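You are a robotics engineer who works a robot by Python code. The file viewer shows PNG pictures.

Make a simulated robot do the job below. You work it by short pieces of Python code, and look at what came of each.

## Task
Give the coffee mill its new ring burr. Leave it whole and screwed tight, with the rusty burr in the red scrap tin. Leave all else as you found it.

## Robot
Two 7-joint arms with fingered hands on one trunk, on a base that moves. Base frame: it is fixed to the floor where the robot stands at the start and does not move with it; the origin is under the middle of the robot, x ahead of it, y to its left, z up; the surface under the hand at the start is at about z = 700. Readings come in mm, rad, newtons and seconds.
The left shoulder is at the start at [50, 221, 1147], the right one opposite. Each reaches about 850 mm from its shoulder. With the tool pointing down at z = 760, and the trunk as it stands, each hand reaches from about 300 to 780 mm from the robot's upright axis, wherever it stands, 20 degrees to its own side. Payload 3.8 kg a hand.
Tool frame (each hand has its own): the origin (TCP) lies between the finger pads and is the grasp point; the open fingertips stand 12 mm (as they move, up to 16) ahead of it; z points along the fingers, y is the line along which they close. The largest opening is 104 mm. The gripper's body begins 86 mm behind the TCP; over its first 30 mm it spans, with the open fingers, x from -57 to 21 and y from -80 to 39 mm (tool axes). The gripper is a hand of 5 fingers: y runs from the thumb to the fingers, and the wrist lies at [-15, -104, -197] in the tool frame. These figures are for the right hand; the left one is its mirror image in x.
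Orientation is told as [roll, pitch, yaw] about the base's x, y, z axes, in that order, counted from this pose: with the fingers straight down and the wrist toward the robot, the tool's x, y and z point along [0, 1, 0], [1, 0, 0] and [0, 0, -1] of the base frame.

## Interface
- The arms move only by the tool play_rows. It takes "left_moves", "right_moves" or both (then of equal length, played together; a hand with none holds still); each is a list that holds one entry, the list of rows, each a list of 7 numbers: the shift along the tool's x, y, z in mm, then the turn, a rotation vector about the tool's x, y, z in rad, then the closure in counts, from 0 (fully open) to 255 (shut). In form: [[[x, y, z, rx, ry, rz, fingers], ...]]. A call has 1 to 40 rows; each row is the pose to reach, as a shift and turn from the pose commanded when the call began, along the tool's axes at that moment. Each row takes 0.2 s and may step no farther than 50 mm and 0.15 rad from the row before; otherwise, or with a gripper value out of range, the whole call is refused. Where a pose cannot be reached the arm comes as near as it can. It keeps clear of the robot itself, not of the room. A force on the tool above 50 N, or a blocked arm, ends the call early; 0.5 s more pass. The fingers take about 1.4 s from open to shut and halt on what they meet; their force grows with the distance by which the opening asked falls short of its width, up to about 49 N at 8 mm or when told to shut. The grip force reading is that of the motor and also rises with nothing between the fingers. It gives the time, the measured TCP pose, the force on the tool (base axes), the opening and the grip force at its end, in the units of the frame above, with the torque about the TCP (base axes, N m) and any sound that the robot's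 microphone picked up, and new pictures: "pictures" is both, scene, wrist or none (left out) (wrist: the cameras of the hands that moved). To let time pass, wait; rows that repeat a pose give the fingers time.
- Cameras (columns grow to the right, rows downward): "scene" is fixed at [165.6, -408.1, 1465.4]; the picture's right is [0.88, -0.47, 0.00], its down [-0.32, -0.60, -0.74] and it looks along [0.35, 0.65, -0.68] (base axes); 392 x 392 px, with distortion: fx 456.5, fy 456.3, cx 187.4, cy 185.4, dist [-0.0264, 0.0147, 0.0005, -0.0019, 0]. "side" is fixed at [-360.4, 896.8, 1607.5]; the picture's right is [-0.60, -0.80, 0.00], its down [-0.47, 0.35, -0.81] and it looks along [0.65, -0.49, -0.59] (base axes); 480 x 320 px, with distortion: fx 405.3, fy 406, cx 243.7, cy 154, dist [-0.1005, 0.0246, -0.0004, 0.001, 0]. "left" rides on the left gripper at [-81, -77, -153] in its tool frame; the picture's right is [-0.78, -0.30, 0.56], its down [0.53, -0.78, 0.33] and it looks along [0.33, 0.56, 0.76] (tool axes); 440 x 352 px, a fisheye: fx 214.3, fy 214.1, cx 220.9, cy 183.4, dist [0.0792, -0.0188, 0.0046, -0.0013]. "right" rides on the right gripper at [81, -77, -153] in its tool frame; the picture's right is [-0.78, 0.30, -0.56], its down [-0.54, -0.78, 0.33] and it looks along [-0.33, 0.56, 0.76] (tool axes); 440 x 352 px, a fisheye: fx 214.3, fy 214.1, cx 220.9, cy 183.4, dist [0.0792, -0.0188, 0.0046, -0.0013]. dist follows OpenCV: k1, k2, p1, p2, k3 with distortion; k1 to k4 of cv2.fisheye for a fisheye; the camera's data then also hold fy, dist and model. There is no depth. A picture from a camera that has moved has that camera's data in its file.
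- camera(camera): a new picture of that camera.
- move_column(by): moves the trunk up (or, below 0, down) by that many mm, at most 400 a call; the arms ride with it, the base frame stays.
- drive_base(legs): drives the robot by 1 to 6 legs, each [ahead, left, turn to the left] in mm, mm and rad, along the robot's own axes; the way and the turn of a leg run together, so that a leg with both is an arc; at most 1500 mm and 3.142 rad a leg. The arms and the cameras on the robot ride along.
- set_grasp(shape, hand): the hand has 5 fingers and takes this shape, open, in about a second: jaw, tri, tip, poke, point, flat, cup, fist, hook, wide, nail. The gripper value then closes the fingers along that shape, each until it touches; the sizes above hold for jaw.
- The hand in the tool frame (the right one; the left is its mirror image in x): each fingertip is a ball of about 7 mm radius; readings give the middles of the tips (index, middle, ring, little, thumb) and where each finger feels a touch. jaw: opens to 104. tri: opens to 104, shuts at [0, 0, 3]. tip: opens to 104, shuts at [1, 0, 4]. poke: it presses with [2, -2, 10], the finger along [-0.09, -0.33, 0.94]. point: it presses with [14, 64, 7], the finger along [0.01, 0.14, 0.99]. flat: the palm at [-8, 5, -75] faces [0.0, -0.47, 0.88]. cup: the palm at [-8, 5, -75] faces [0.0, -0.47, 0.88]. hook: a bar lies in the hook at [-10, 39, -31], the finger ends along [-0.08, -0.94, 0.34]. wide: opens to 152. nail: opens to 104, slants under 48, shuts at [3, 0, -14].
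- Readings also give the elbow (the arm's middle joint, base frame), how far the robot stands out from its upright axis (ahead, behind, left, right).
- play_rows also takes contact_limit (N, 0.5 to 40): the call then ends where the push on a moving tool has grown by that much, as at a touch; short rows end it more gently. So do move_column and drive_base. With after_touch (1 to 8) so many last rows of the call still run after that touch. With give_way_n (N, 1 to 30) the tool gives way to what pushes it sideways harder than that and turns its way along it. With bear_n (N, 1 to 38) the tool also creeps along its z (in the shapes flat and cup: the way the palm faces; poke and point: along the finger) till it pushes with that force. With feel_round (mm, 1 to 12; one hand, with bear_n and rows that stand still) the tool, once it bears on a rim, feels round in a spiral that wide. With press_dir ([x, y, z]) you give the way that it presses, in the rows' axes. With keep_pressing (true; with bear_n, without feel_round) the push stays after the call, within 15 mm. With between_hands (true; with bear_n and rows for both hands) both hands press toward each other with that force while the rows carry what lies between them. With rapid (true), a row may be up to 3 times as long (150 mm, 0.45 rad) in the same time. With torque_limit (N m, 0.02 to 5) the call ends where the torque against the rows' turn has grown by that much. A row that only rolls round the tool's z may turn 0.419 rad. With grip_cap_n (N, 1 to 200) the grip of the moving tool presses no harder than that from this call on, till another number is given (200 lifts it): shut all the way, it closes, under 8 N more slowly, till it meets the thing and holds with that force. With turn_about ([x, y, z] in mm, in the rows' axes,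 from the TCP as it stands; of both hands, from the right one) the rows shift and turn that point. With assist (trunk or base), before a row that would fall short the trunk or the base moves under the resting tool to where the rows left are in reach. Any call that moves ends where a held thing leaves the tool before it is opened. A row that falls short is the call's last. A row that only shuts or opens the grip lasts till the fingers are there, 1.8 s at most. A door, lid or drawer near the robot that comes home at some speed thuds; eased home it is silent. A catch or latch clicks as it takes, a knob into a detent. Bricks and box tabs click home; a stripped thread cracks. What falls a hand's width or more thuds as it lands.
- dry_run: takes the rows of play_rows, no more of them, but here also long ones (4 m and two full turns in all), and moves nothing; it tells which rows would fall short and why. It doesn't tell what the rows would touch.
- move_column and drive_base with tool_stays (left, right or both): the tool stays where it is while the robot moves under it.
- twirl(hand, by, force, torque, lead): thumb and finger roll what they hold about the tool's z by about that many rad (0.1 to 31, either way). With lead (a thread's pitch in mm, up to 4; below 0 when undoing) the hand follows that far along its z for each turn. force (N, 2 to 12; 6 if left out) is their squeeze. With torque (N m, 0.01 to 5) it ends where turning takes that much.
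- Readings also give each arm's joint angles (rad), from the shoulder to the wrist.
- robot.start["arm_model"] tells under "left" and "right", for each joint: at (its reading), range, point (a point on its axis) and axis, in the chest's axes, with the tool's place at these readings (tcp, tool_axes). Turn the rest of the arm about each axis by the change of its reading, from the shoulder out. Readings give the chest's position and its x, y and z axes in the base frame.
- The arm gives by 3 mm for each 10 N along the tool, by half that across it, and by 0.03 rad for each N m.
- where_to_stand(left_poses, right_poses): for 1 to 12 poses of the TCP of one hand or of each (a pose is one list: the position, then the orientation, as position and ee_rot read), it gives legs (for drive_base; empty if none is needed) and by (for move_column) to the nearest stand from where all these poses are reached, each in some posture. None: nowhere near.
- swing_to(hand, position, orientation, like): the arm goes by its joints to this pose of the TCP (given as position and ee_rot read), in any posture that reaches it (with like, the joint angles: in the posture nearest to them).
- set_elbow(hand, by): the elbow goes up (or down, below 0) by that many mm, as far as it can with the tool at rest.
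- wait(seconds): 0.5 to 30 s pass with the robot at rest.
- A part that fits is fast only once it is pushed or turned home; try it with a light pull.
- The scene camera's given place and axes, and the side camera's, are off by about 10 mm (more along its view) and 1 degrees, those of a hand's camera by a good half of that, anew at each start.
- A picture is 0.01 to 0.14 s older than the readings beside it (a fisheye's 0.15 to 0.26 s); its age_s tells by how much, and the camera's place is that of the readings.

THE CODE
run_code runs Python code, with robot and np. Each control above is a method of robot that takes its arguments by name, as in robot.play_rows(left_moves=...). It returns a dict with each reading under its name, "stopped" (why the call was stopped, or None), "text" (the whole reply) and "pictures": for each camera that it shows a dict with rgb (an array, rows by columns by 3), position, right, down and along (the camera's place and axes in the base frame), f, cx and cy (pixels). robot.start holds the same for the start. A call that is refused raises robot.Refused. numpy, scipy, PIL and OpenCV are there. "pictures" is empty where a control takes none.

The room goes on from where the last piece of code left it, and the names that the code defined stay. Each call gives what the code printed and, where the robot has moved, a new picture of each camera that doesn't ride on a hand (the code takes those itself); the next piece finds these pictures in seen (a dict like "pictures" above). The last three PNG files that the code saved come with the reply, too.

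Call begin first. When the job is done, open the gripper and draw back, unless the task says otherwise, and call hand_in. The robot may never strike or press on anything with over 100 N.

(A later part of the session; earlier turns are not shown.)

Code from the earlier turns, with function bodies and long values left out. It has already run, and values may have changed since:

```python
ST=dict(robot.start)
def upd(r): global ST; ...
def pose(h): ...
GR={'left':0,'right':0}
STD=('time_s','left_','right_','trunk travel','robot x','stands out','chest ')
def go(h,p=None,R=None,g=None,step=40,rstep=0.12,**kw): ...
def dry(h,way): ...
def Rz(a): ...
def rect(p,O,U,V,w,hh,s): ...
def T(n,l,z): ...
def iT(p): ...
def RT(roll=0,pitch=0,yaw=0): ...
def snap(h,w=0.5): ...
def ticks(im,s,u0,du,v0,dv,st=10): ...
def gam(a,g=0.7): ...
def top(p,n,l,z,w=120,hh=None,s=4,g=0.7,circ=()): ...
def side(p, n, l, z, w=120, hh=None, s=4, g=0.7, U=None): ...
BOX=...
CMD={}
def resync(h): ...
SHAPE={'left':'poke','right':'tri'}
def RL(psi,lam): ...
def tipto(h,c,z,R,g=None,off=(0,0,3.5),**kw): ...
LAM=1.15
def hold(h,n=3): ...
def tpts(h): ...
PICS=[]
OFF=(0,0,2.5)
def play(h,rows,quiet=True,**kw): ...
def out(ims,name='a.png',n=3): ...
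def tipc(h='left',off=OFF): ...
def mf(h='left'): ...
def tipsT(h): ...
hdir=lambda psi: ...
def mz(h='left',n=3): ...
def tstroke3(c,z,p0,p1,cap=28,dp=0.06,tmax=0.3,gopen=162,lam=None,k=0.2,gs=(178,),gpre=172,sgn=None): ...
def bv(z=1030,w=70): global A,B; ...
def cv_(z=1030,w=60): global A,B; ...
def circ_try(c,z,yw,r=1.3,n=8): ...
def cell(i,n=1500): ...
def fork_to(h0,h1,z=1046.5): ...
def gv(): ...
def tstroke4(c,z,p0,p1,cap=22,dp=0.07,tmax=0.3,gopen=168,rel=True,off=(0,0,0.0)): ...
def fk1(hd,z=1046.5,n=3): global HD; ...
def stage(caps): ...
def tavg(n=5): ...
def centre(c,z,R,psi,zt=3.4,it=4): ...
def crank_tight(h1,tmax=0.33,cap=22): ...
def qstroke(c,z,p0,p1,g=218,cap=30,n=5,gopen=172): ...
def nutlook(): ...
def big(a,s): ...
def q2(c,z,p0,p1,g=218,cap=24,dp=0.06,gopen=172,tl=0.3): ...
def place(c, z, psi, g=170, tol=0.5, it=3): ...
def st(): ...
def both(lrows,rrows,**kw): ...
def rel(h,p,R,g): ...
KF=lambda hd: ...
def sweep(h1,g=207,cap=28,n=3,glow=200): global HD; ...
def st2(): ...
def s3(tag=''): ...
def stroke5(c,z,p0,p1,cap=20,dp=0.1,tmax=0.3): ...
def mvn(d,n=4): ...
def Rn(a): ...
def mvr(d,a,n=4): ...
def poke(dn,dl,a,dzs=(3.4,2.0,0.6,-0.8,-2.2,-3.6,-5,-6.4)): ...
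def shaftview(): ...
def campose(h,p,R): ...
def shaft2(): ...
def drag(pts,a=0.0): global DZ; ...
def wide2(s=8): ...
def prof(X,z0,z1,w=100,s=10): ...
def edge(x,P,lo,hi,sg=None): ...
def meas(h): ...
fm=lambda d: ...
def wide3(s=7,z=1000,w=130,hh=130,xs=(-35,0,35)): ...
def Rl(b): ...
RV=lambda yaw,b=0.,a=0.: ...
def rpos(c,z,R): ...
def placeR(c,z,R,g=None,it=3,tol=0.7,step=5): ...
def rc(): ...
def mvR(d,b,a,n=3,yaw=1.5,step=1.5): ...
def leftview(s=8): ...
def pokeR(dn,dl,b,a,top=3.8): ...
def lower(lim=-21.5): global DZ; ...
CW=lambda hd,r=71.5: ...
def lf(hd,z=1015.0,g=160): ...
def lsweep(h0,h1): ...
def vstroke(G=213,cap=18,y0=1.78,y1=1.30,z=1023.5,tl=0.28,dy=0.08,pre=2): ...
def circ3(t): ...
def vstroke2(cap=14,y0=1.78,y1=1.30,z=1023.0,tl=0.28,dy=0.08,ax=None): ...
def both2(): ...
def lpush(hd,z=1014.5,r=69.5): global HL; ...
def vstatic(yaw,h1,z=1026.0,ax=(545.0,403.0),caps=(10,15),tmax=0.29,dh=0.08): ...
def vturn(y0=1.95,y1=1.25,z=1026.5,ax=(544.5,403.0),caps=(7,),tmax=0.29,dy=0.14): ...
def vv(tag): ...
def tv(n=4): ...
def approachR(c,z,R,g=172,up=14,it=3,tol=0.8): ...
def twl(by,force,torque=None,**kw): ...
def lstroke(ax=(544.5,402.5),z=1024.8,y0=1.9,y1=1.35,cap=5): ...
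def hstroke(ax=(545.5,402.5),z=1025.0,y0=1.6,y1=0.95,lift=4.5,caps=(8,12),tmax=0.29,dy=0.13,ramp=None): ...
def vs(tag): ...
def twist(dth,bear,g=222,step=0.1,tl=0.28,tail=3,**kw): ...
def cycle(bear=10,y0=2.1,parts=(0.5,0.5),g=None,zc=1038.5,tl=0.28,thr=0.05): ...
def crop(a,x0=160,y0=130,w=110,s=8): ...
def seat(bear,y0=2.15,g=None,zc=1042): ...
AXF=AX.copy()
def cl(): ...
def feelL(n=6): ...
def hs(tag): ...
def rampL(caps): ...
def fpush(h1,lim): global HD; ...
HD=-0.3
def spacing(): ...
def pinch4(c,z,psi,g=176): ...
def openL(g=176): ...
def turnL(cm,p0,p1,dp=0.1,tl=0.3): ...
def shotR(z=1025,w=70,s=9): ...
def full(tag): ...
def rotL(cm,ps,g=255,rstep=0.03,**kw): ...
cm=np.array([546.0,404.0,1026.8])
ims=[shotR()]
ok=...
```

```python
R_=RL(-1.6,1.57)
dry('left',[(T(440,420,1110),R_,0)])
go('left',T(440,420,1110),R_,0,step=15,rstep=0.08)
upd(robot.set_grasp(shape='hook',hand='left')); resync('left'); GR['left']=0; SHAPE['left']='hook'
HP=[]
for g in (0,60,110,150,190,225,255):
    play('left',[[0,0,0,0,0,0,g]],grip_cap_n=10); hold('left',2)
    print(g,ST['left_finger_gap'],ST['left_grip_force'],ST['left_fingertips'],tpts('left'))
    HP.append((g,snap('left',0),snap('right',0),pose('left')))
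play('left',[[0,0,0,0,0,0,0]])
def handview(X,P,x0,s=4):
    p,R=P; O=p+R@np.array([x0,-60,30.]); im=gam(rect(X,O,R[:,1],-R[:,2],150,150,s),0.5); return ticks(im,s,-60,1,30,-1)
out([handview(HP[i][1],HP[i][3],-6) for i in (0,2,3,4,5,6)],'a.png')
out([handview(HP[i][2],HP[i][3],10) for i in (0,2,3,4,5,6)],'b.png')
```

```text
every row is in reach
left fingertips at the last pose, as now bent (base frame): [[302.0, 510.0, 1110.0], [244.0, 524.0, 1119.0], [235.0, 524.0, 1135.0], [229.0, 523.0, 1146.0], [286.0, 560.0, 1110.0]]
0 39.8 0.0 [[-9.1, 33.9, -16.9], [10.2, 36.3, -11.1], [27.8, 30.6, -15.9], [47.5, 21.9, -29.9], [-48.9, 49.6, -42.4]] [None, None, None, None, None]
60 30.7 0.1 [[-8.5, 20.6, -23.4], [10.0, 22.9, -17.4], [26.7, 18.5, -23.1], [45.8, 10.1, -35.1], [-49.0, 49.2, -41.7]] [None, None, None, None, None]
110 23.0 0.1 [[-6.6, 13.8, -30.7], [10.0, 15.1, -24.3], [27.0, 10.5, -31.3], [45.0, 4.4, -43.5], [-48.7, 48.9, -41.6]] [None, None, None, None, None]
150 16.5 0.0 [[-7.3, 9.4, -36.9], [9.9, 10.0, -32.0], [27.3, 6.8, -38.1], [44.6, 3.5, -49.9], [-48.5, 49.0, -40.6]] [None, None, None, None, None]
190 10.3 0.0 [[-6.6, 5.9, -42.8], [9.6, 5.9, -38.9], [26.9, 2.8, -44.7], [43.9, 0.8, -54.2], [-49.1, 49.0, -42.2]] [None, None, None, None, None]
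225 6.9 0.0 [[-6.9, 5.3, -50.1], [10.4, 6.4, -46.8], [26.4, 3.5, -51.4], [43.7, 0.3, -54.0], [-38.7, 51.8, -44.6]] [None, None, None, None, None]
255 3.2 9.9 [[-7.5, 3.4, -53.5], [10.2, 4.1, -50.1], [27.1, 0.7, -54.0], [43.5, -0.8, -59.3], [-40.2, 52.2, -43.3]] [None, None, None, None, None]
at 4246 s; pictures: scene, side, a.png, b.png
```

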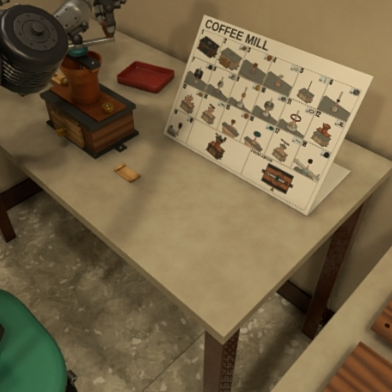

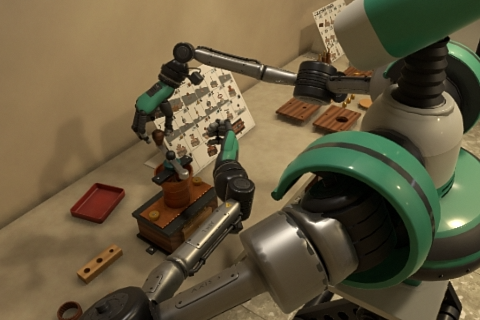

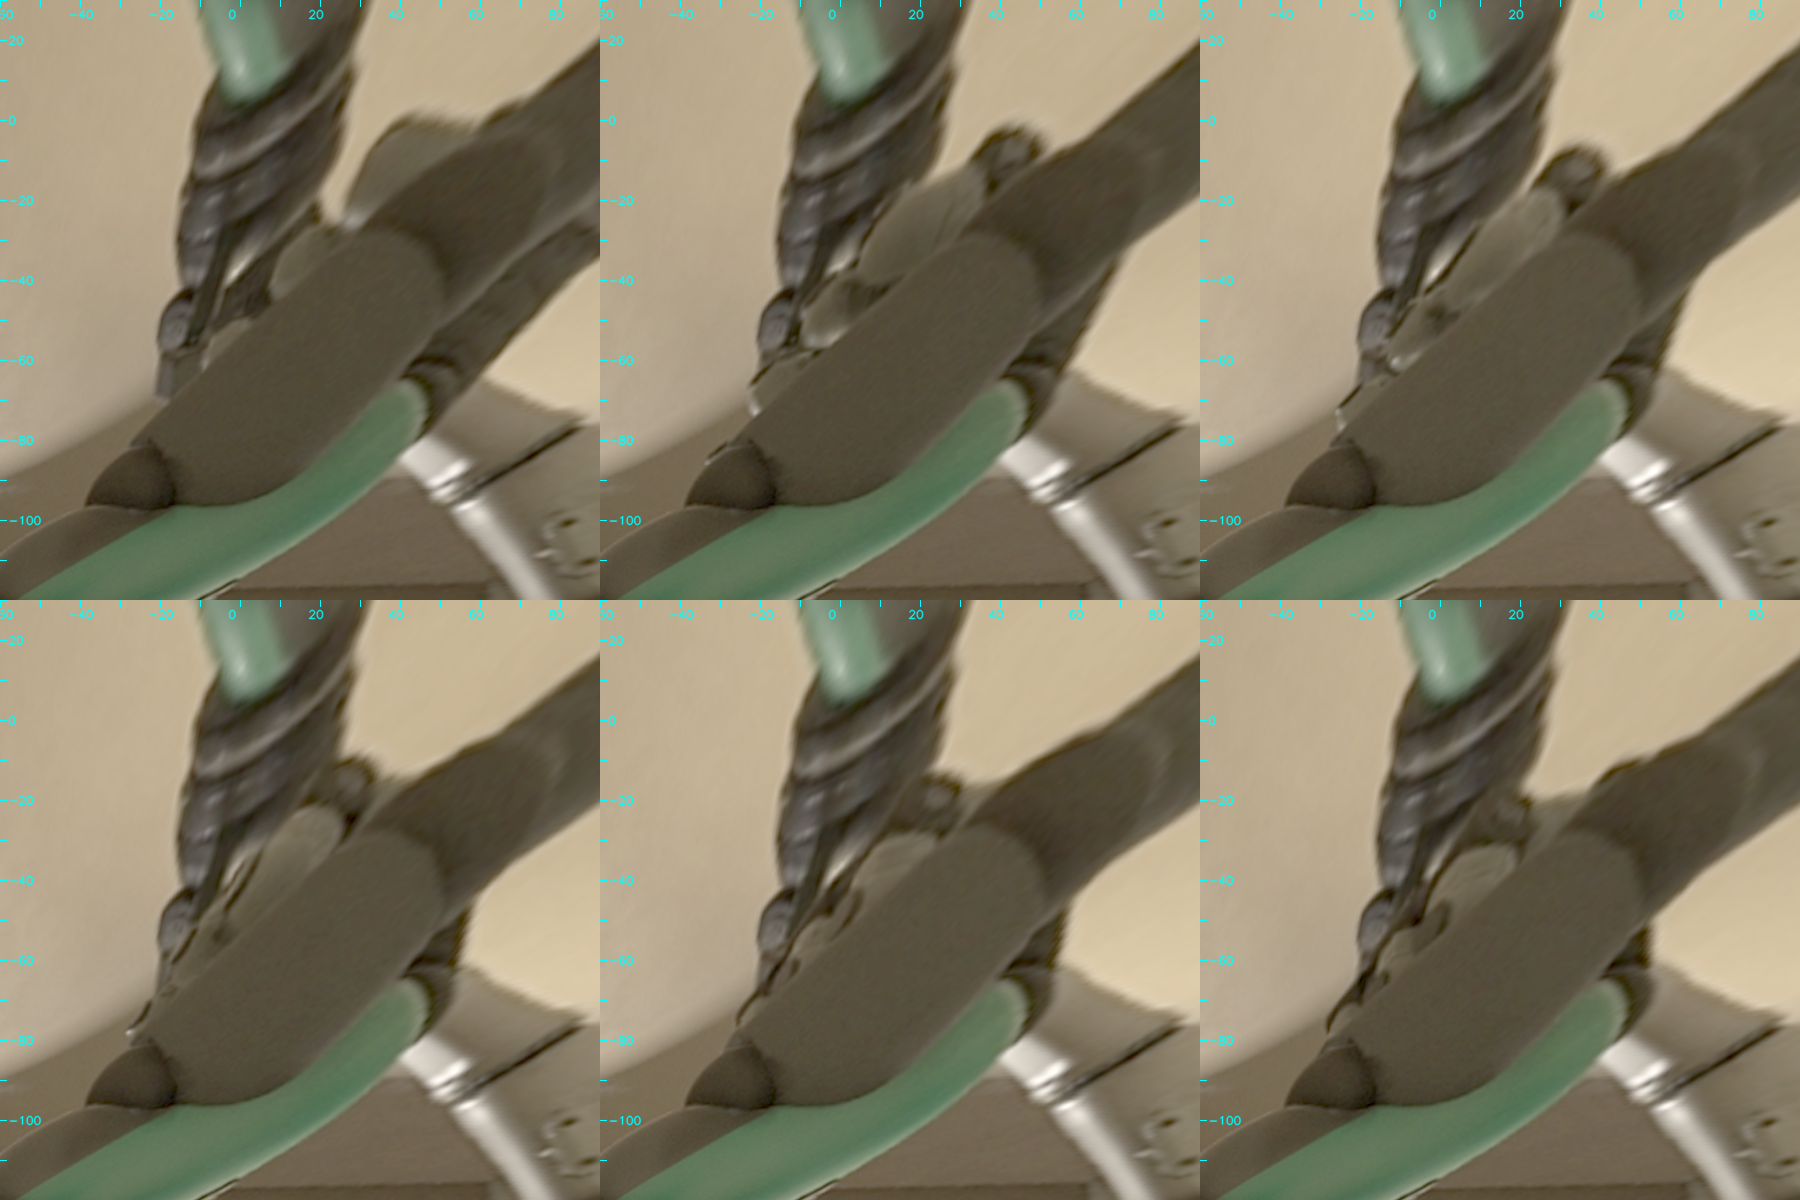

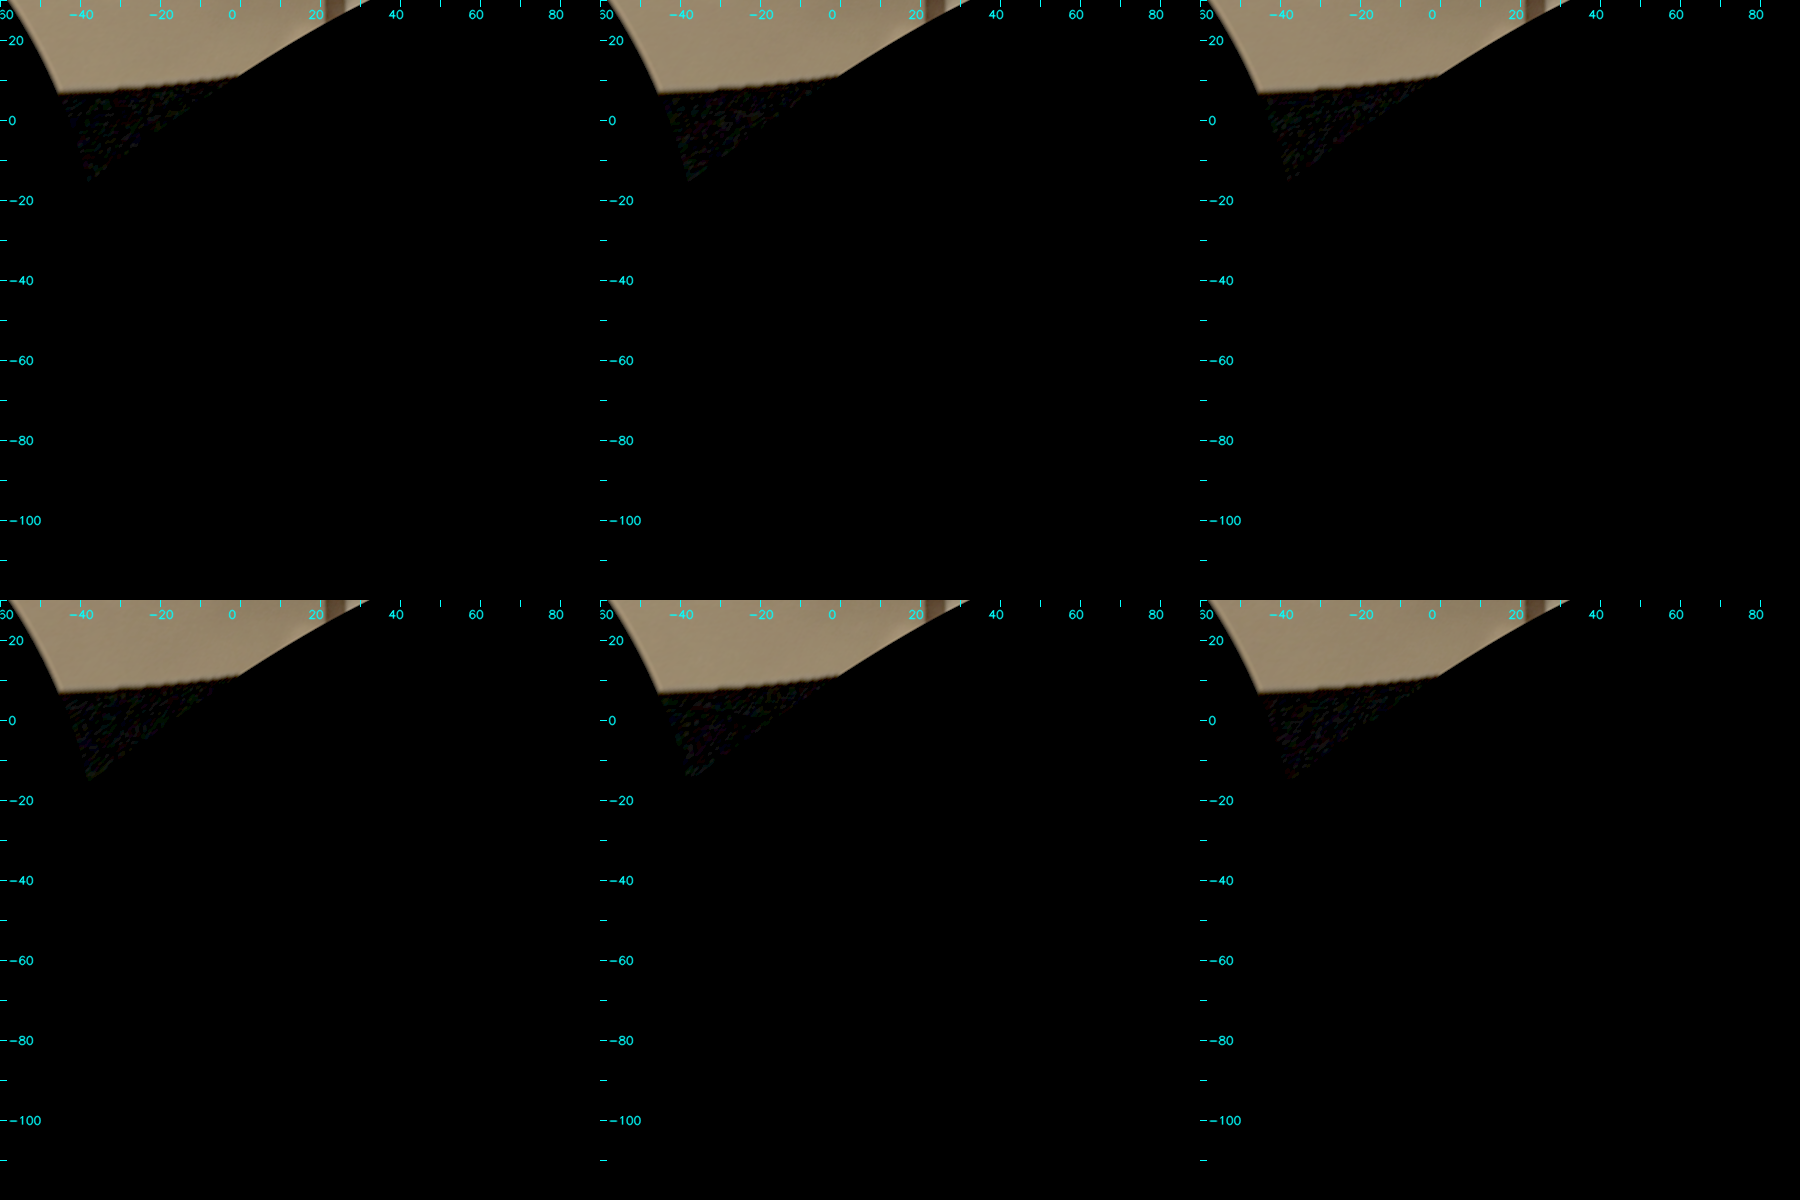

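```python
upd(robot.set_grasp(shape='tip',hand='left')); resync('left'); GR['left']=0; SHAPE['left']='tip'
play('left',[[0,0,0,0,0,0,165]],grip_cap_n=4)
tipto('left',(440,420),1095,RL(-1.6,LAM),165,off=OFF,step=15,rstep=0.08)
tipto('left',(544.5,404),1060,RL(-1.65,LAM),165,off=OFF,step=15)
tipto('left',(544.5,404),1027,RL(-1.65,LAM),165,off=OFF,step=5,contact_limit=3); hold('left',2); print(tipc(),mf('left'),ST.get('stopped'))
out([shotR(1025,120,6)])
```

```text
[ 544.4  403.9 1026.5] [0.  0.1 0.2] None
at 4255 s; pictures: scene, side, a.png
```

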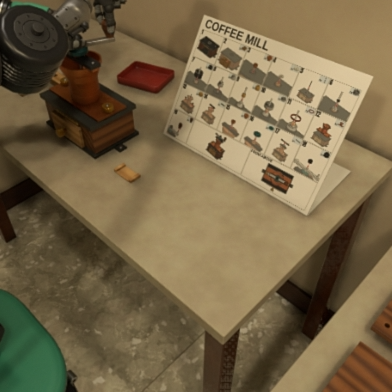

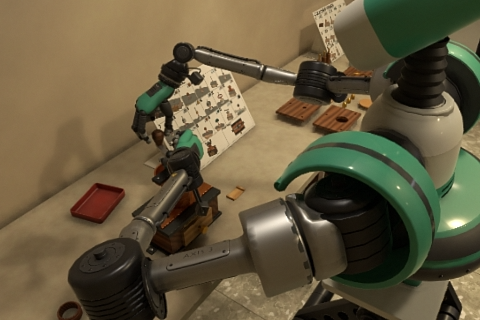

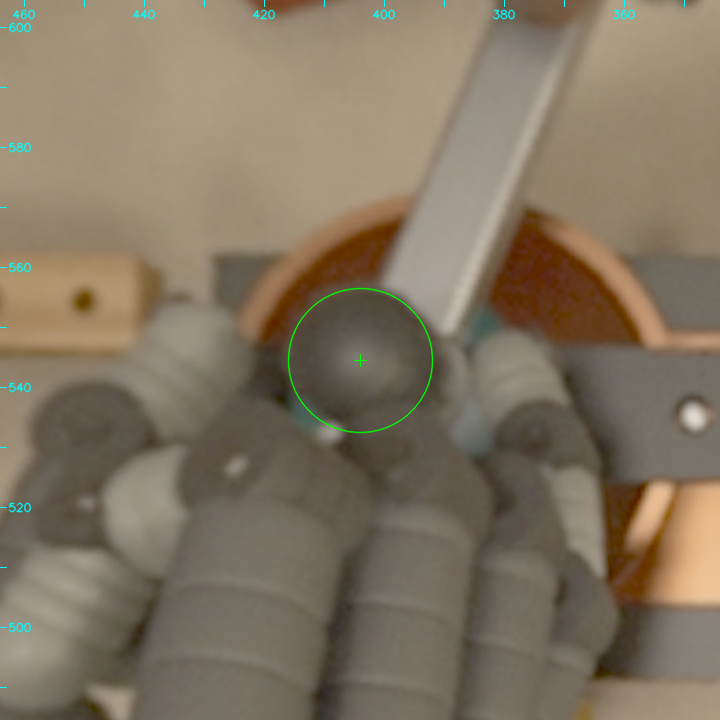

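```python
def fastfork(h1,n,tl,cap=None,dpsi=0.012,g=255,pre=0):
    global HD
    hs_=[HD]*pre+list(np.linspace(HD,h1,n+1)[1:])
    rr=[rel('right',T(*KF(hd),1046.5),RT(0,0,hd+1.5),165) for hd in hs_]
    p,R=CMD['left']; c=p+R@np.array(OFF); lr=[]
    for k in range(len(hs_)):
        R2=Rz(-dpsi*(k+1))@R; lr.append(rel('left',c-R2@np.array(OFF),R2,g))
    kw=dict(torque_limit=tl) if tl else {}
    if cap: kw['grip_cap_n']=cap
    t0=ST['time_s']; r=both(lr,rr,**kw)
    p=iT(pose('right')[0]); HD=float(np.arctan2(p[1]-AXF[1],p[0]-AXF[0])) if r.get('stopped') else h1
    print('dt %.1f'%(ST['time_s']-t0),'hd %.2f'%HD,r.get('stopped'),[ln for ln in r['text'].split('\n') if not ln.startswith(STD)][:3]); return r
play('left',[[0,0,0,0,0,0,255]],grip_cap_n=4); hold('left',2); full(4)
for c in (7,10): play('left',[[0,0,0,0,0,0,255]]*2,grip_cap_n=c); ok=full(c)
if ok:
    r=fastfork(0.08,3,0.12); full('end')
openL(); out([shotR(1025,120,6)])
```

```text
4 gap 19.6 gf 4.2 bI [-0.3, 16.7, 4.3] bT [0.2, -16.8, 3.0] tI [-0.4, 13.0, 3.9] tT [0.3, -12.4, 2.0] F [0.1, -0.9, 1.2] Mz 0.01 fk 0.03 tip [544.4, 403.7, 1026.6] 
7 gap 19.0 gf 6.8 bI [-0.3, 16.7, 4.3] bT [0.5, -15.9, 3.6] tI [0.3, 11.8, 3.5] tT [-1.2, -12.2, 2.0] F [-0.5, -1.2, 0.4] Mz 0.01 fk -0.04 tip [544.4, 403.7, 1026.7] 
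10 gap 18.3 gf 10.1 bI [-0.3, 16.7, 4.3] bT [0.5, -15.9, 3.6] tI [-0.2, 12.3, 3.6] tT [-0.7, -11.0, 2.6] F [-1.2, -1.3, 0.6] Mz 0.0 fk 0.00 tip [544.4, 403.9, 1026.6] 
dt 1.5 hd 0.05 stopped in row 3 (left hand): the torque grew by the amount asked; the commanded pose is now the measured one ["left joints allow a turn about the tool's z of: [3.84, -1.222]", "right joints allow a turn about the tool's z of: [0.0, 0.0]", 'stopped in row 3 (left hand): the torque grew by the amount asked; the commanded pose is now the measured one']
end gap 12.1 gf 5.1 bI [-2.0, 6.0, 2.0] bT [0.1, -7.5, 0.1] tI None tT None F [-21.2, 7.0, 13.5] Mz -0.21 fk 0.05 tip [534.0, 399.6, 1034.1] stopped in row 3 (left hand): the torque grew by t
at 4263 s; pictures: scene, side, a.png
```

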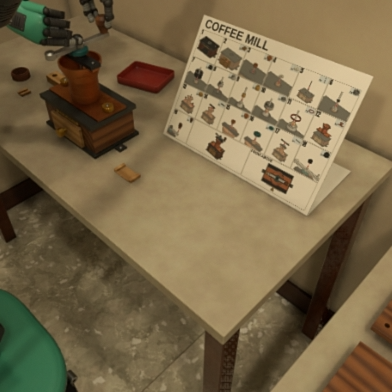

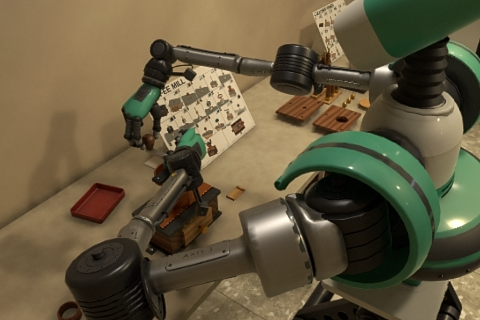

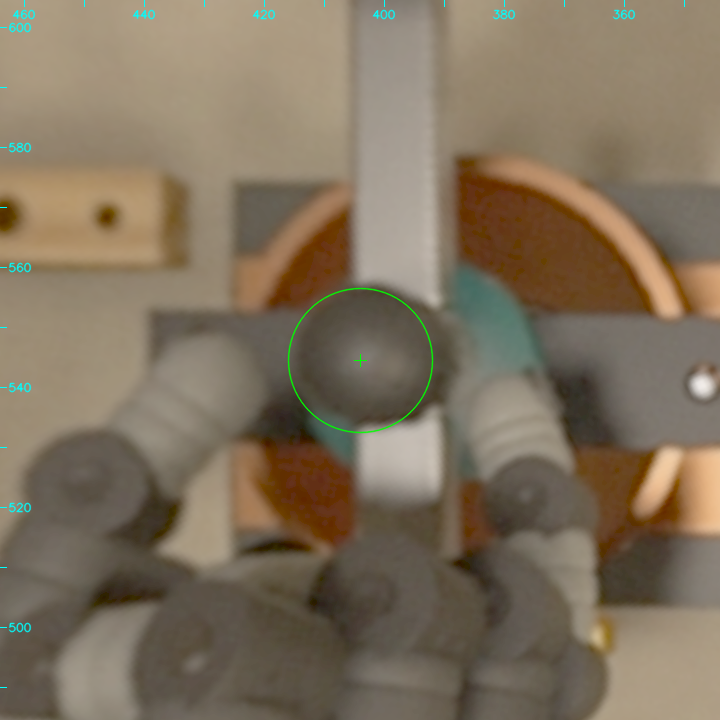

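```python
play('left',[[0,0,0,0,0,0,165]])
resync('right'); print(iT(pose('right')[0]),mf('right'))
print(fork_to(HD,-0.9)); HD=-0.9
PS=-1.6
def vpose(d,z=1026.0,dl=0.0,ps=None,c=(543.5,403.0)):
    ps=PS if ps is None else ps
    f=hdir(ps); s=np.array([np.cos(ps),np.sin(ps)]); q=np.array(c)+d*f+dl*s; R=RL(ps,LAM)
    return T(q[0],q[1],z)-R@np.array([0,0,3.0]),R
go('left',*vpose(0,1028),165,step=4); go('left',*vpose(13,1027),165,step=3,contact_limit=3); hold('left',2)
print(ST.get('stopped')); full('in'); print(tpts('left'),mf('left'))
ims=[shotR(1025,90,7)]
out(ims)
```

```text
[ 618.6  405.9 1045.6] [ 0.1 -0.1 -0. ]
-0.37 [ 0.3  0.2 -0.2] [] 
-0.79 [ 0.5 -0.1 -0.3] [(1, [-5.6, 18.3, 3.6])] 
-0.9 [ 0.3  0.3 -0. ] [] 
True
   >> stopped in row 4 (left hand): the force on the tool changed by as much as was asked; the commanded pose now lies on the row's line, as far along as the tool got
None
in gap 35.6 gf 0.0 bI [0.9, 24.9, 3.9] bT [-0.1, -25.6, 3.1] tI None tT None F [0.4, 0.1, 0.7] Mz 0.03 fk -0.04 tip [553.9, 404.8, 1022.1] 
[None, None, None, None, None] [-0.2 -0.3  1.3]
at 4272 s; pictures: scene, side, a.png
```

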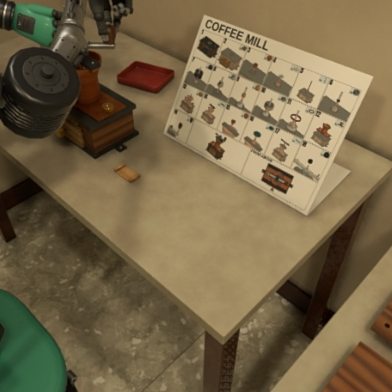

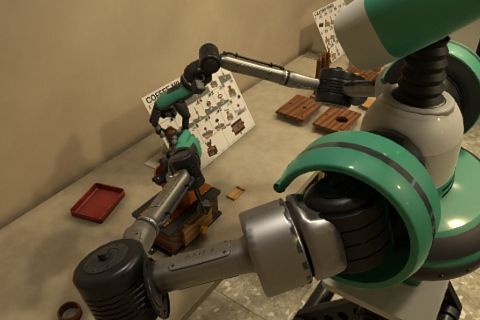

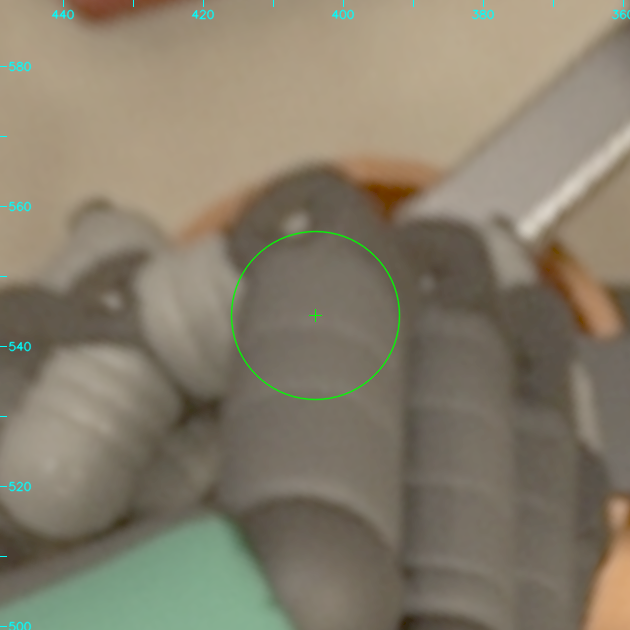

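```python
p,R=CMD['left']; go('left',p+T(-6,0,8),R,165,step=3); go('left',CMD['left'][0]+T(-10,0,8),R,165,step=4); hold('left',3)
print(iT(pose('left')[0]-CMD['left'][0]),mf('left')); resync('left')
go('left',*vpose(0,1030),165,step=4); hold('left',2); print(iT(pose('left')[0]-CMD['left'][0]))
go('left',*vpose(13,1027),165,step=3,contact_limit=3); hold('left',2); print(iT(pose('left')[0]-CMD['left'][0]))
full('in'); print(tpts('left'),mf('left'),[t.round(1).tolist() for t in tipsT('left')])
out([shotR(1025,90,7),side(snap('left',0),543.5,403,1025,70,70,9,g=0.5)])
```

```text
[0.8 1.4 0.3] [-0.3 -0.1  0.2]
[-1.1 -1.9 -0.1]
[-1.4 -0.4 -1. ]
in gap 35.6 gf 0.1 bI [0.9, 24.9, 3.9] bT [-0.1, -25.6, 3.1] tI None tT None F [-0.5, -0.0, 0.5] Mz -0.01 fk -0.07 tip [554.6, 402.2, 1026.2] 
[None, None, None, None, None] [-0.1  0.1 -0.4] [[555.5, 377.3, 1026.5], [512.7, 406.0, 1053.4], [511.5, 410.6, 1072.7], [510.4, 411.3, 1085.7], [555.9, 427.8, 1025.8]]
at 4279 s; pictures: scene, side, a.png
```

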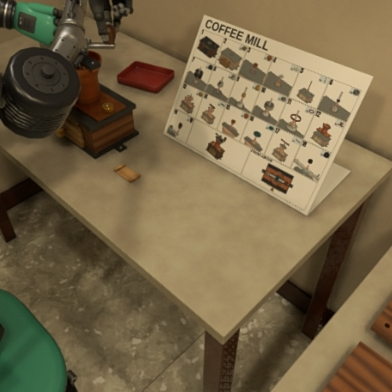

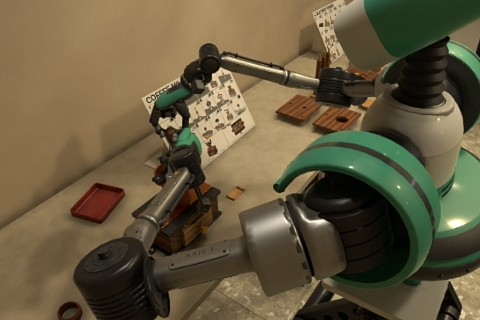

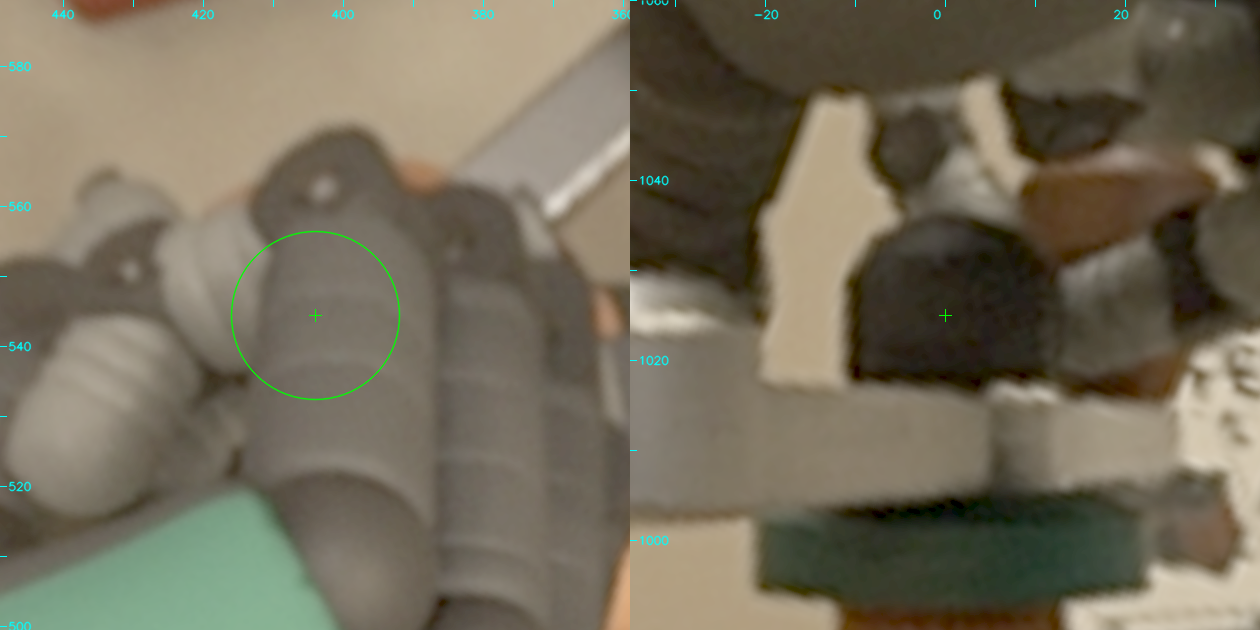

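```python
def vfull(tag):
    f=ST['left_fingertips']; t=tpts('left'); RF=iT(ST['right_ft_force']); ft=-(RF[0]*-np.sin(HD)+RF[1]*np.cos(HD))*0.0765
    F=iT(ST['left_ft_force']); p=iT(pose('left')[0]); r_=(p[:2]-np.array([542.0,403.0]))/1000; tau=ST['left_moment'][2]+r_[0]*F[1]-r_[1]*F[0]
    print(tag,'gf',ST['left_grip_force'],'sp %.1f'%spacing(),'bz',f[0][2],f[4][2],'tI',t[0],'tT',t[4],[x for x in t[1:4] if x],'F',F.round(1).tolist(),'tau %.2f fk %.2f'%(tau,ft),'tip',tipc().round(1).tolist(),(ST.get('stopped') or '')[:50])
    return F
D=14.0
go('left',*vpose(D,1027,dl=-0.5),165,step=3)
play('left',[[0,0,0,0,0,0,226]],grip_cap_n=4); hold('left',3); vfull('closed')
play('left',[[0,0,0,0,0,0,226]]*2,grip_cap_n=10); vfull('cap10')
for D in (12,10,8,6):
    go('left',*vpose(D,1027,dl=-0.5),226,step=1); hold('left',2); F=vfull('D%g'%D)
    if np.linalg.norm(F)>7 or F[2]<-1.8: break
out([shotR(1025,90,7),side(snap('left',0),543.5,403,1025,70,70,9,g=0.5)])
```

```text
closed gf 3.1 sp 27.3 bz 2.5 2.3 tI [-2.5, 11.3, -4.2] tT [-1.5, -9.9, -3.1] [] F [0.8, -0.6, -0.1] tau 0.02 fk 0.01 tip [555.8, 402.3, 1026.7] 
cap10 gf 3.6 sp 18.0 bz 3.1 2.1 tI None tT None [] F [3.1, -2.4, 6.5] tau -0.04 fk -0.03 tip [558.3, 401.6, 1028.7] 
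D12 gf 0.8 sp 20.6 bz 4.0 2.9 tI [-3.1, 9.7, -6.0] tT [-0.3, -10.5, -6.3] [] F [0.3, 0.2, -0.1] tau 0.02 fk 0.01 tip [555.0, 401.9, 1028.1] 
D10 gf 0.5 sp 20.0 bz 4.7 2.9 tI [-2.2, 10.3, -5.5] tT [-1.3, -10.9, -5.3] [] F [0.7, -0.0, -0.1] tau 0.00 fk -0.05 tip [553.1, 401.4, 1027.7] 
D8 gf 0.8 sp 22.8 bz 4.1 3.6 tI [-1.4, 10.9, -3.5] tT [0.2, -10.9, -1.5] [] F [1.2, -0.8, 0.0] tau 0.03 fk -0.01 tip [549.8, 401.6, 1027.5] 
D6 gf 1.4 sp 24.1 bz 4.4 3.6 tI [-2.0, 11.9, -3.1] tT [-0.5, -10.5, -1.4] [] F [2.0, -0.7, 0.9] tau 0.01 fk -0.00 tip [549.9, 401.9, 1027.0]
at 4289 s; pictures: scene, side, a.png
```

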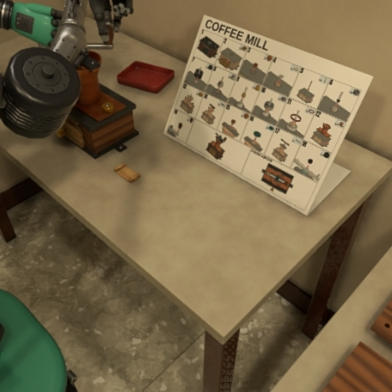

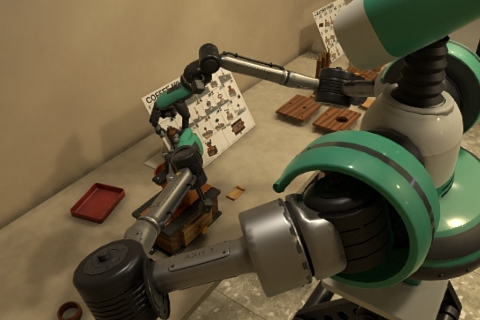

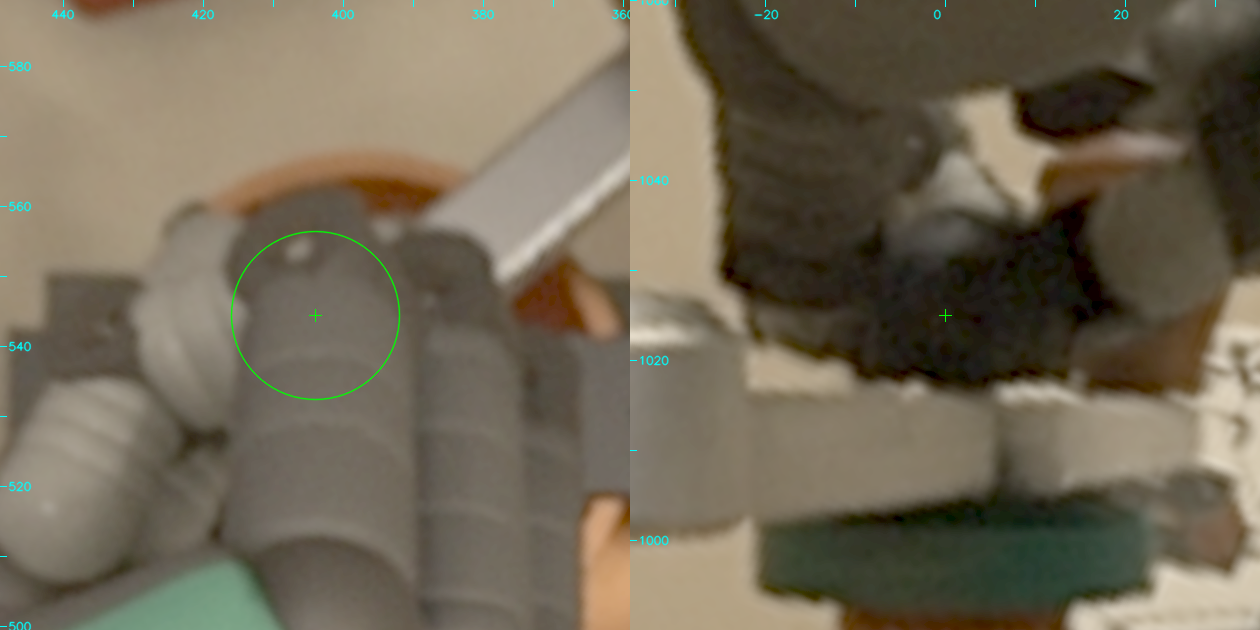

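```python
for D in (4,2,0,-2):
    go('left',*vpose(D,1026.5,dl=-0.5),226,step=1); hold('left',2); F=vfull('D%g'%D)
    if np.linalg.norm(F)>12 or F[2]<-2.0: break
for k in range(3): hold('left',3); vfull('hold')
out([shotR(1025,90,7),side(snap('left',0),543.5,403,1025,70,70,9,g=0.5)])
```

```text
D4 gf 1.0 sp 23.1 bz 4.4 3.4 tI [-1.6, 10.8, -2.1] tT [-0.1, -12.2, -2.3] [] F [3.9, -1.2, 1.0] tau -0.00 fk 0.03 tip [549.7, 401.6, 1026.5] 
D2 gf 0.9 sp 23.1 bz 4.4 3.4 tI [-2.0, 10.2, -1.1] tT [-0.2, -11.7, -0.5] [] F [5.1, -1.0, 1.3] tau 0.03 fk -0.02 tip [549.0, 401.9, 1026.3] 
D0 gf 1.5 sp 25.1 bz 4.9 3.2 tI [-0.6, 10.8, -0.1] tT [0.1, -11.9, -0.9] [] F [5.1, -1.0, -0.3] tau -0.00 fk 0.05 tip [546.6, 400.9, 1027.0] 
D-2 gf 0.5 sp 26.7 bz 5.1 2.9 tI [-1.0, 10.9, 2.6] tT [-0.3, -13.1, 0.8] [] F [7.7, -1.2, -0.3] tau -0.06 fk 0.03 tip [544.2, 401.6, 1026.2] 
hold gf 0.9 sp 26.7 bz 5.1 2.9 tI [-0.8, 11.0, 2.3] tT [0.5, -12.8, 0.6] [] F [7.2, -0.3, -0.7] tau -0.03 fk 0.01 tip [544.2, 401.6, 1026.2] 
hold gf 1.1 sp 26.7 bz 5.1 2.9 tI [-1.4, 10.8, 2.3] tT [0.3, -12.6, 1.0] [] F [5.9, -0.1, 0.5] tau -0.00 fk 0.02 tip [544.2, 401.6, 1026.3] 
hold gf 1.2 sp 26.7 bz 5.1 2.9 tI [-1.0, 11.0, 3.0] tT [-0.2, -13.2, 1.4] [] F [6.9, -1.3, 0.1] tau -0.01 fk 0.04 tip [544.2, 401.6, 1026.3]
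at 4296 s; pictures: scene, side, a.png
```

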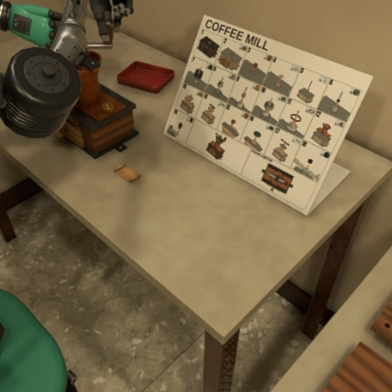

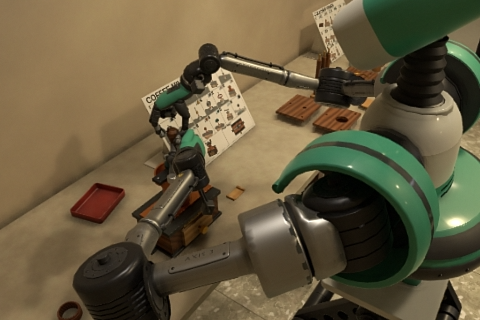

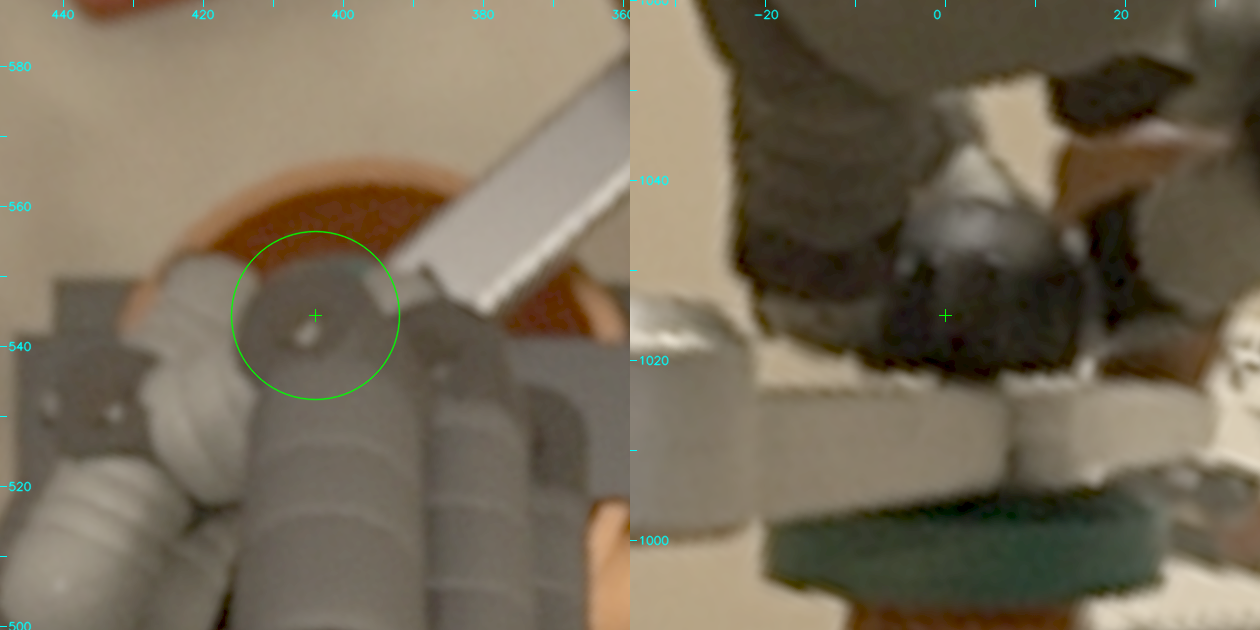

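```python
def fk2(h1,n):
    global HD
    hs_=np.linspace(HD,h1,n+1)[1:]
    r=play('right',[rel('right',T(*KF(hd),1046.5),RT(0,0,hd+1.5),165) for hd in hs_]); HD=h1; return r
for h1 in (-0.7,-0.5,-0.35,-0.2,-0.05,0.08):
    t0=ST['time_s']; fk2(h1,2); F=vfull('hd%.2f dt%.1f'%(h1,ST['time_s']-t0))
    if np.linalg.norm(F)>14 or F[2]<-2.5 or tpts('left')[0] is None: break
hold('left',3); vfull('hold')
out([shotR(1025,90,7),side(snap('left',0),543.5,403,1025,70,70,9,g=0.5)])
```

```text
hd-0.70 dt0.9 gf 0.8 sp 30.1 bz 5.1 3.6 tI [-0.4, 9.4, 4.7] tT [-0.5, -13.9, 3.1] [] F [1.2, -0.4, 0.2] tau 0.00 fk -0.00 tip [540.6, 400.7, 1027.6] 
hd-0.50 dt0.9 gf 1.4 sp 28.2 bz 6.1 3.8 tI [-1.2, 11.0, 3.7] tT [1.1, -14.3, 3.1] [] F [0.7, -0.4, -0.5] tau 0.00 fk -0.06 tip [541.0, 402.8, 1027.1] 
hd-0.35 dt0.7 gf 1.4 sp 28.1 bz 6.1 3.8 tI [-1.0, 9.4, 3.7] tT [0.9, -13.7, 2.8] [] F [0.6, -1.7, -0.3] tau 0.01 fk 0.02 tip [541.0, 402.9, 1027.2] 
hd-0.20 dt0.7 gf 1.3 sp 28.2 bz 4.7 4.7 tI [-0.8, 11.1, 4.3] tT [-0.6, -13.7, 3.2] [] F [2.6, -0.5, -0.2] tau -0.01 fk 0.04 tip [541.3, 403.1, 1027.2] 
hd-0.05 dt0.9 gf 0.5 sp 29.8 bz 4.7 4.2 tI [-1.4, 10.2, 4.9] tT [0.5, -13.2, 4.0] [] F [-0.1, 0.6, -0.2] tau -0.04 fk 0.05 tip [541.2, 402.6, 1026.2] 
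hd0.08 dt0.9 gf 1.1 sp 29.8 bz 4.7 4.2 tI [-0.4, 10.4, 5.5] tT [0.1, -13.9, 3.4] [] F [0.1, 0.8, -0.3] tau 0.01 fk -0.06 tip [541.6, 402.9, 1026.1] 
hold gf 1.1 sp 30.4 bz 5.3 4.2 tI [-1.2, 10.3, 4.4] tT [0.2, -14.1, 4.2] [] F [0.7, 0.1, 0.2] tau 0.01 fk 0.02 tip [541.0, 401.4, 1026.5]
at 4302 s; pictures: scene, side, a.png
```

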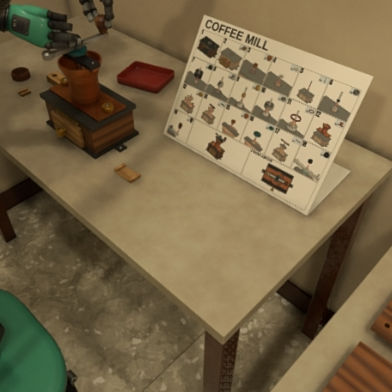

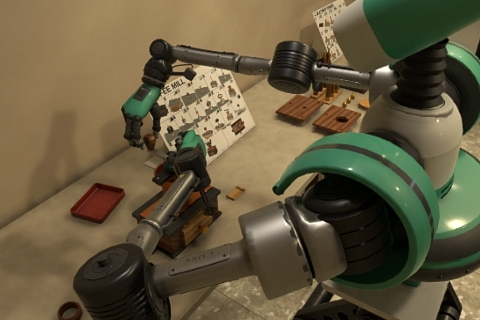

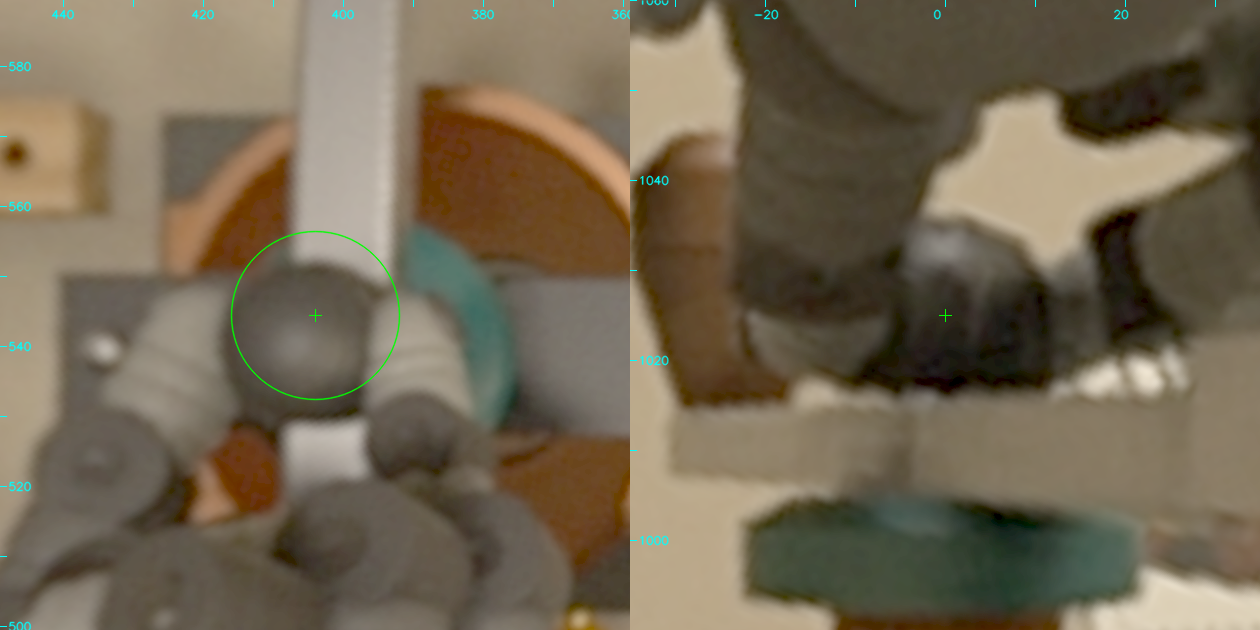

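```python
print(len(PICS)); print(ST['left_fingertips'])
for i in (0,1,2,4):
    p,R=PICS[i]['tcp']; print(i,iT(p),np.arctan2(*iT(R[:,1])[[1,0]]).round(2),iT(PICS[i]['position']))
A=snap('left',0); print(iT(A['position']))
out([side(X,543.5,403,1020,60,60,10,g=0.5) for X in (PICS[0],PICS[1],PICS[2],PICS[4],PICS[5],A)])
```

```text
61
[[-1.1, 12.7, 5.3], [9.0, -2.6, -49.5], [25.1, -5.4, -57.2], [37.4, -8.6, -63.4], [-0.7, -17.7, 4.2]]
0 [ 542.3  400.5 1027.8] -0.8 [ 361.6  340.2 1010.7]
1 [ 541.1  396.7 1027.5] -0.85 [ 356.2  345.9 1012.6]
2 [ 537.5  393.5 1029.9] -0.86 [ 354.   342.6 1014. ]
4 [ 542.8  399.4 1027.4] -0.85 [ 358.9  346.6 1011.4]
[ 368.8  488.5 1010.5]
at 4302 s; pictures: a.png
```

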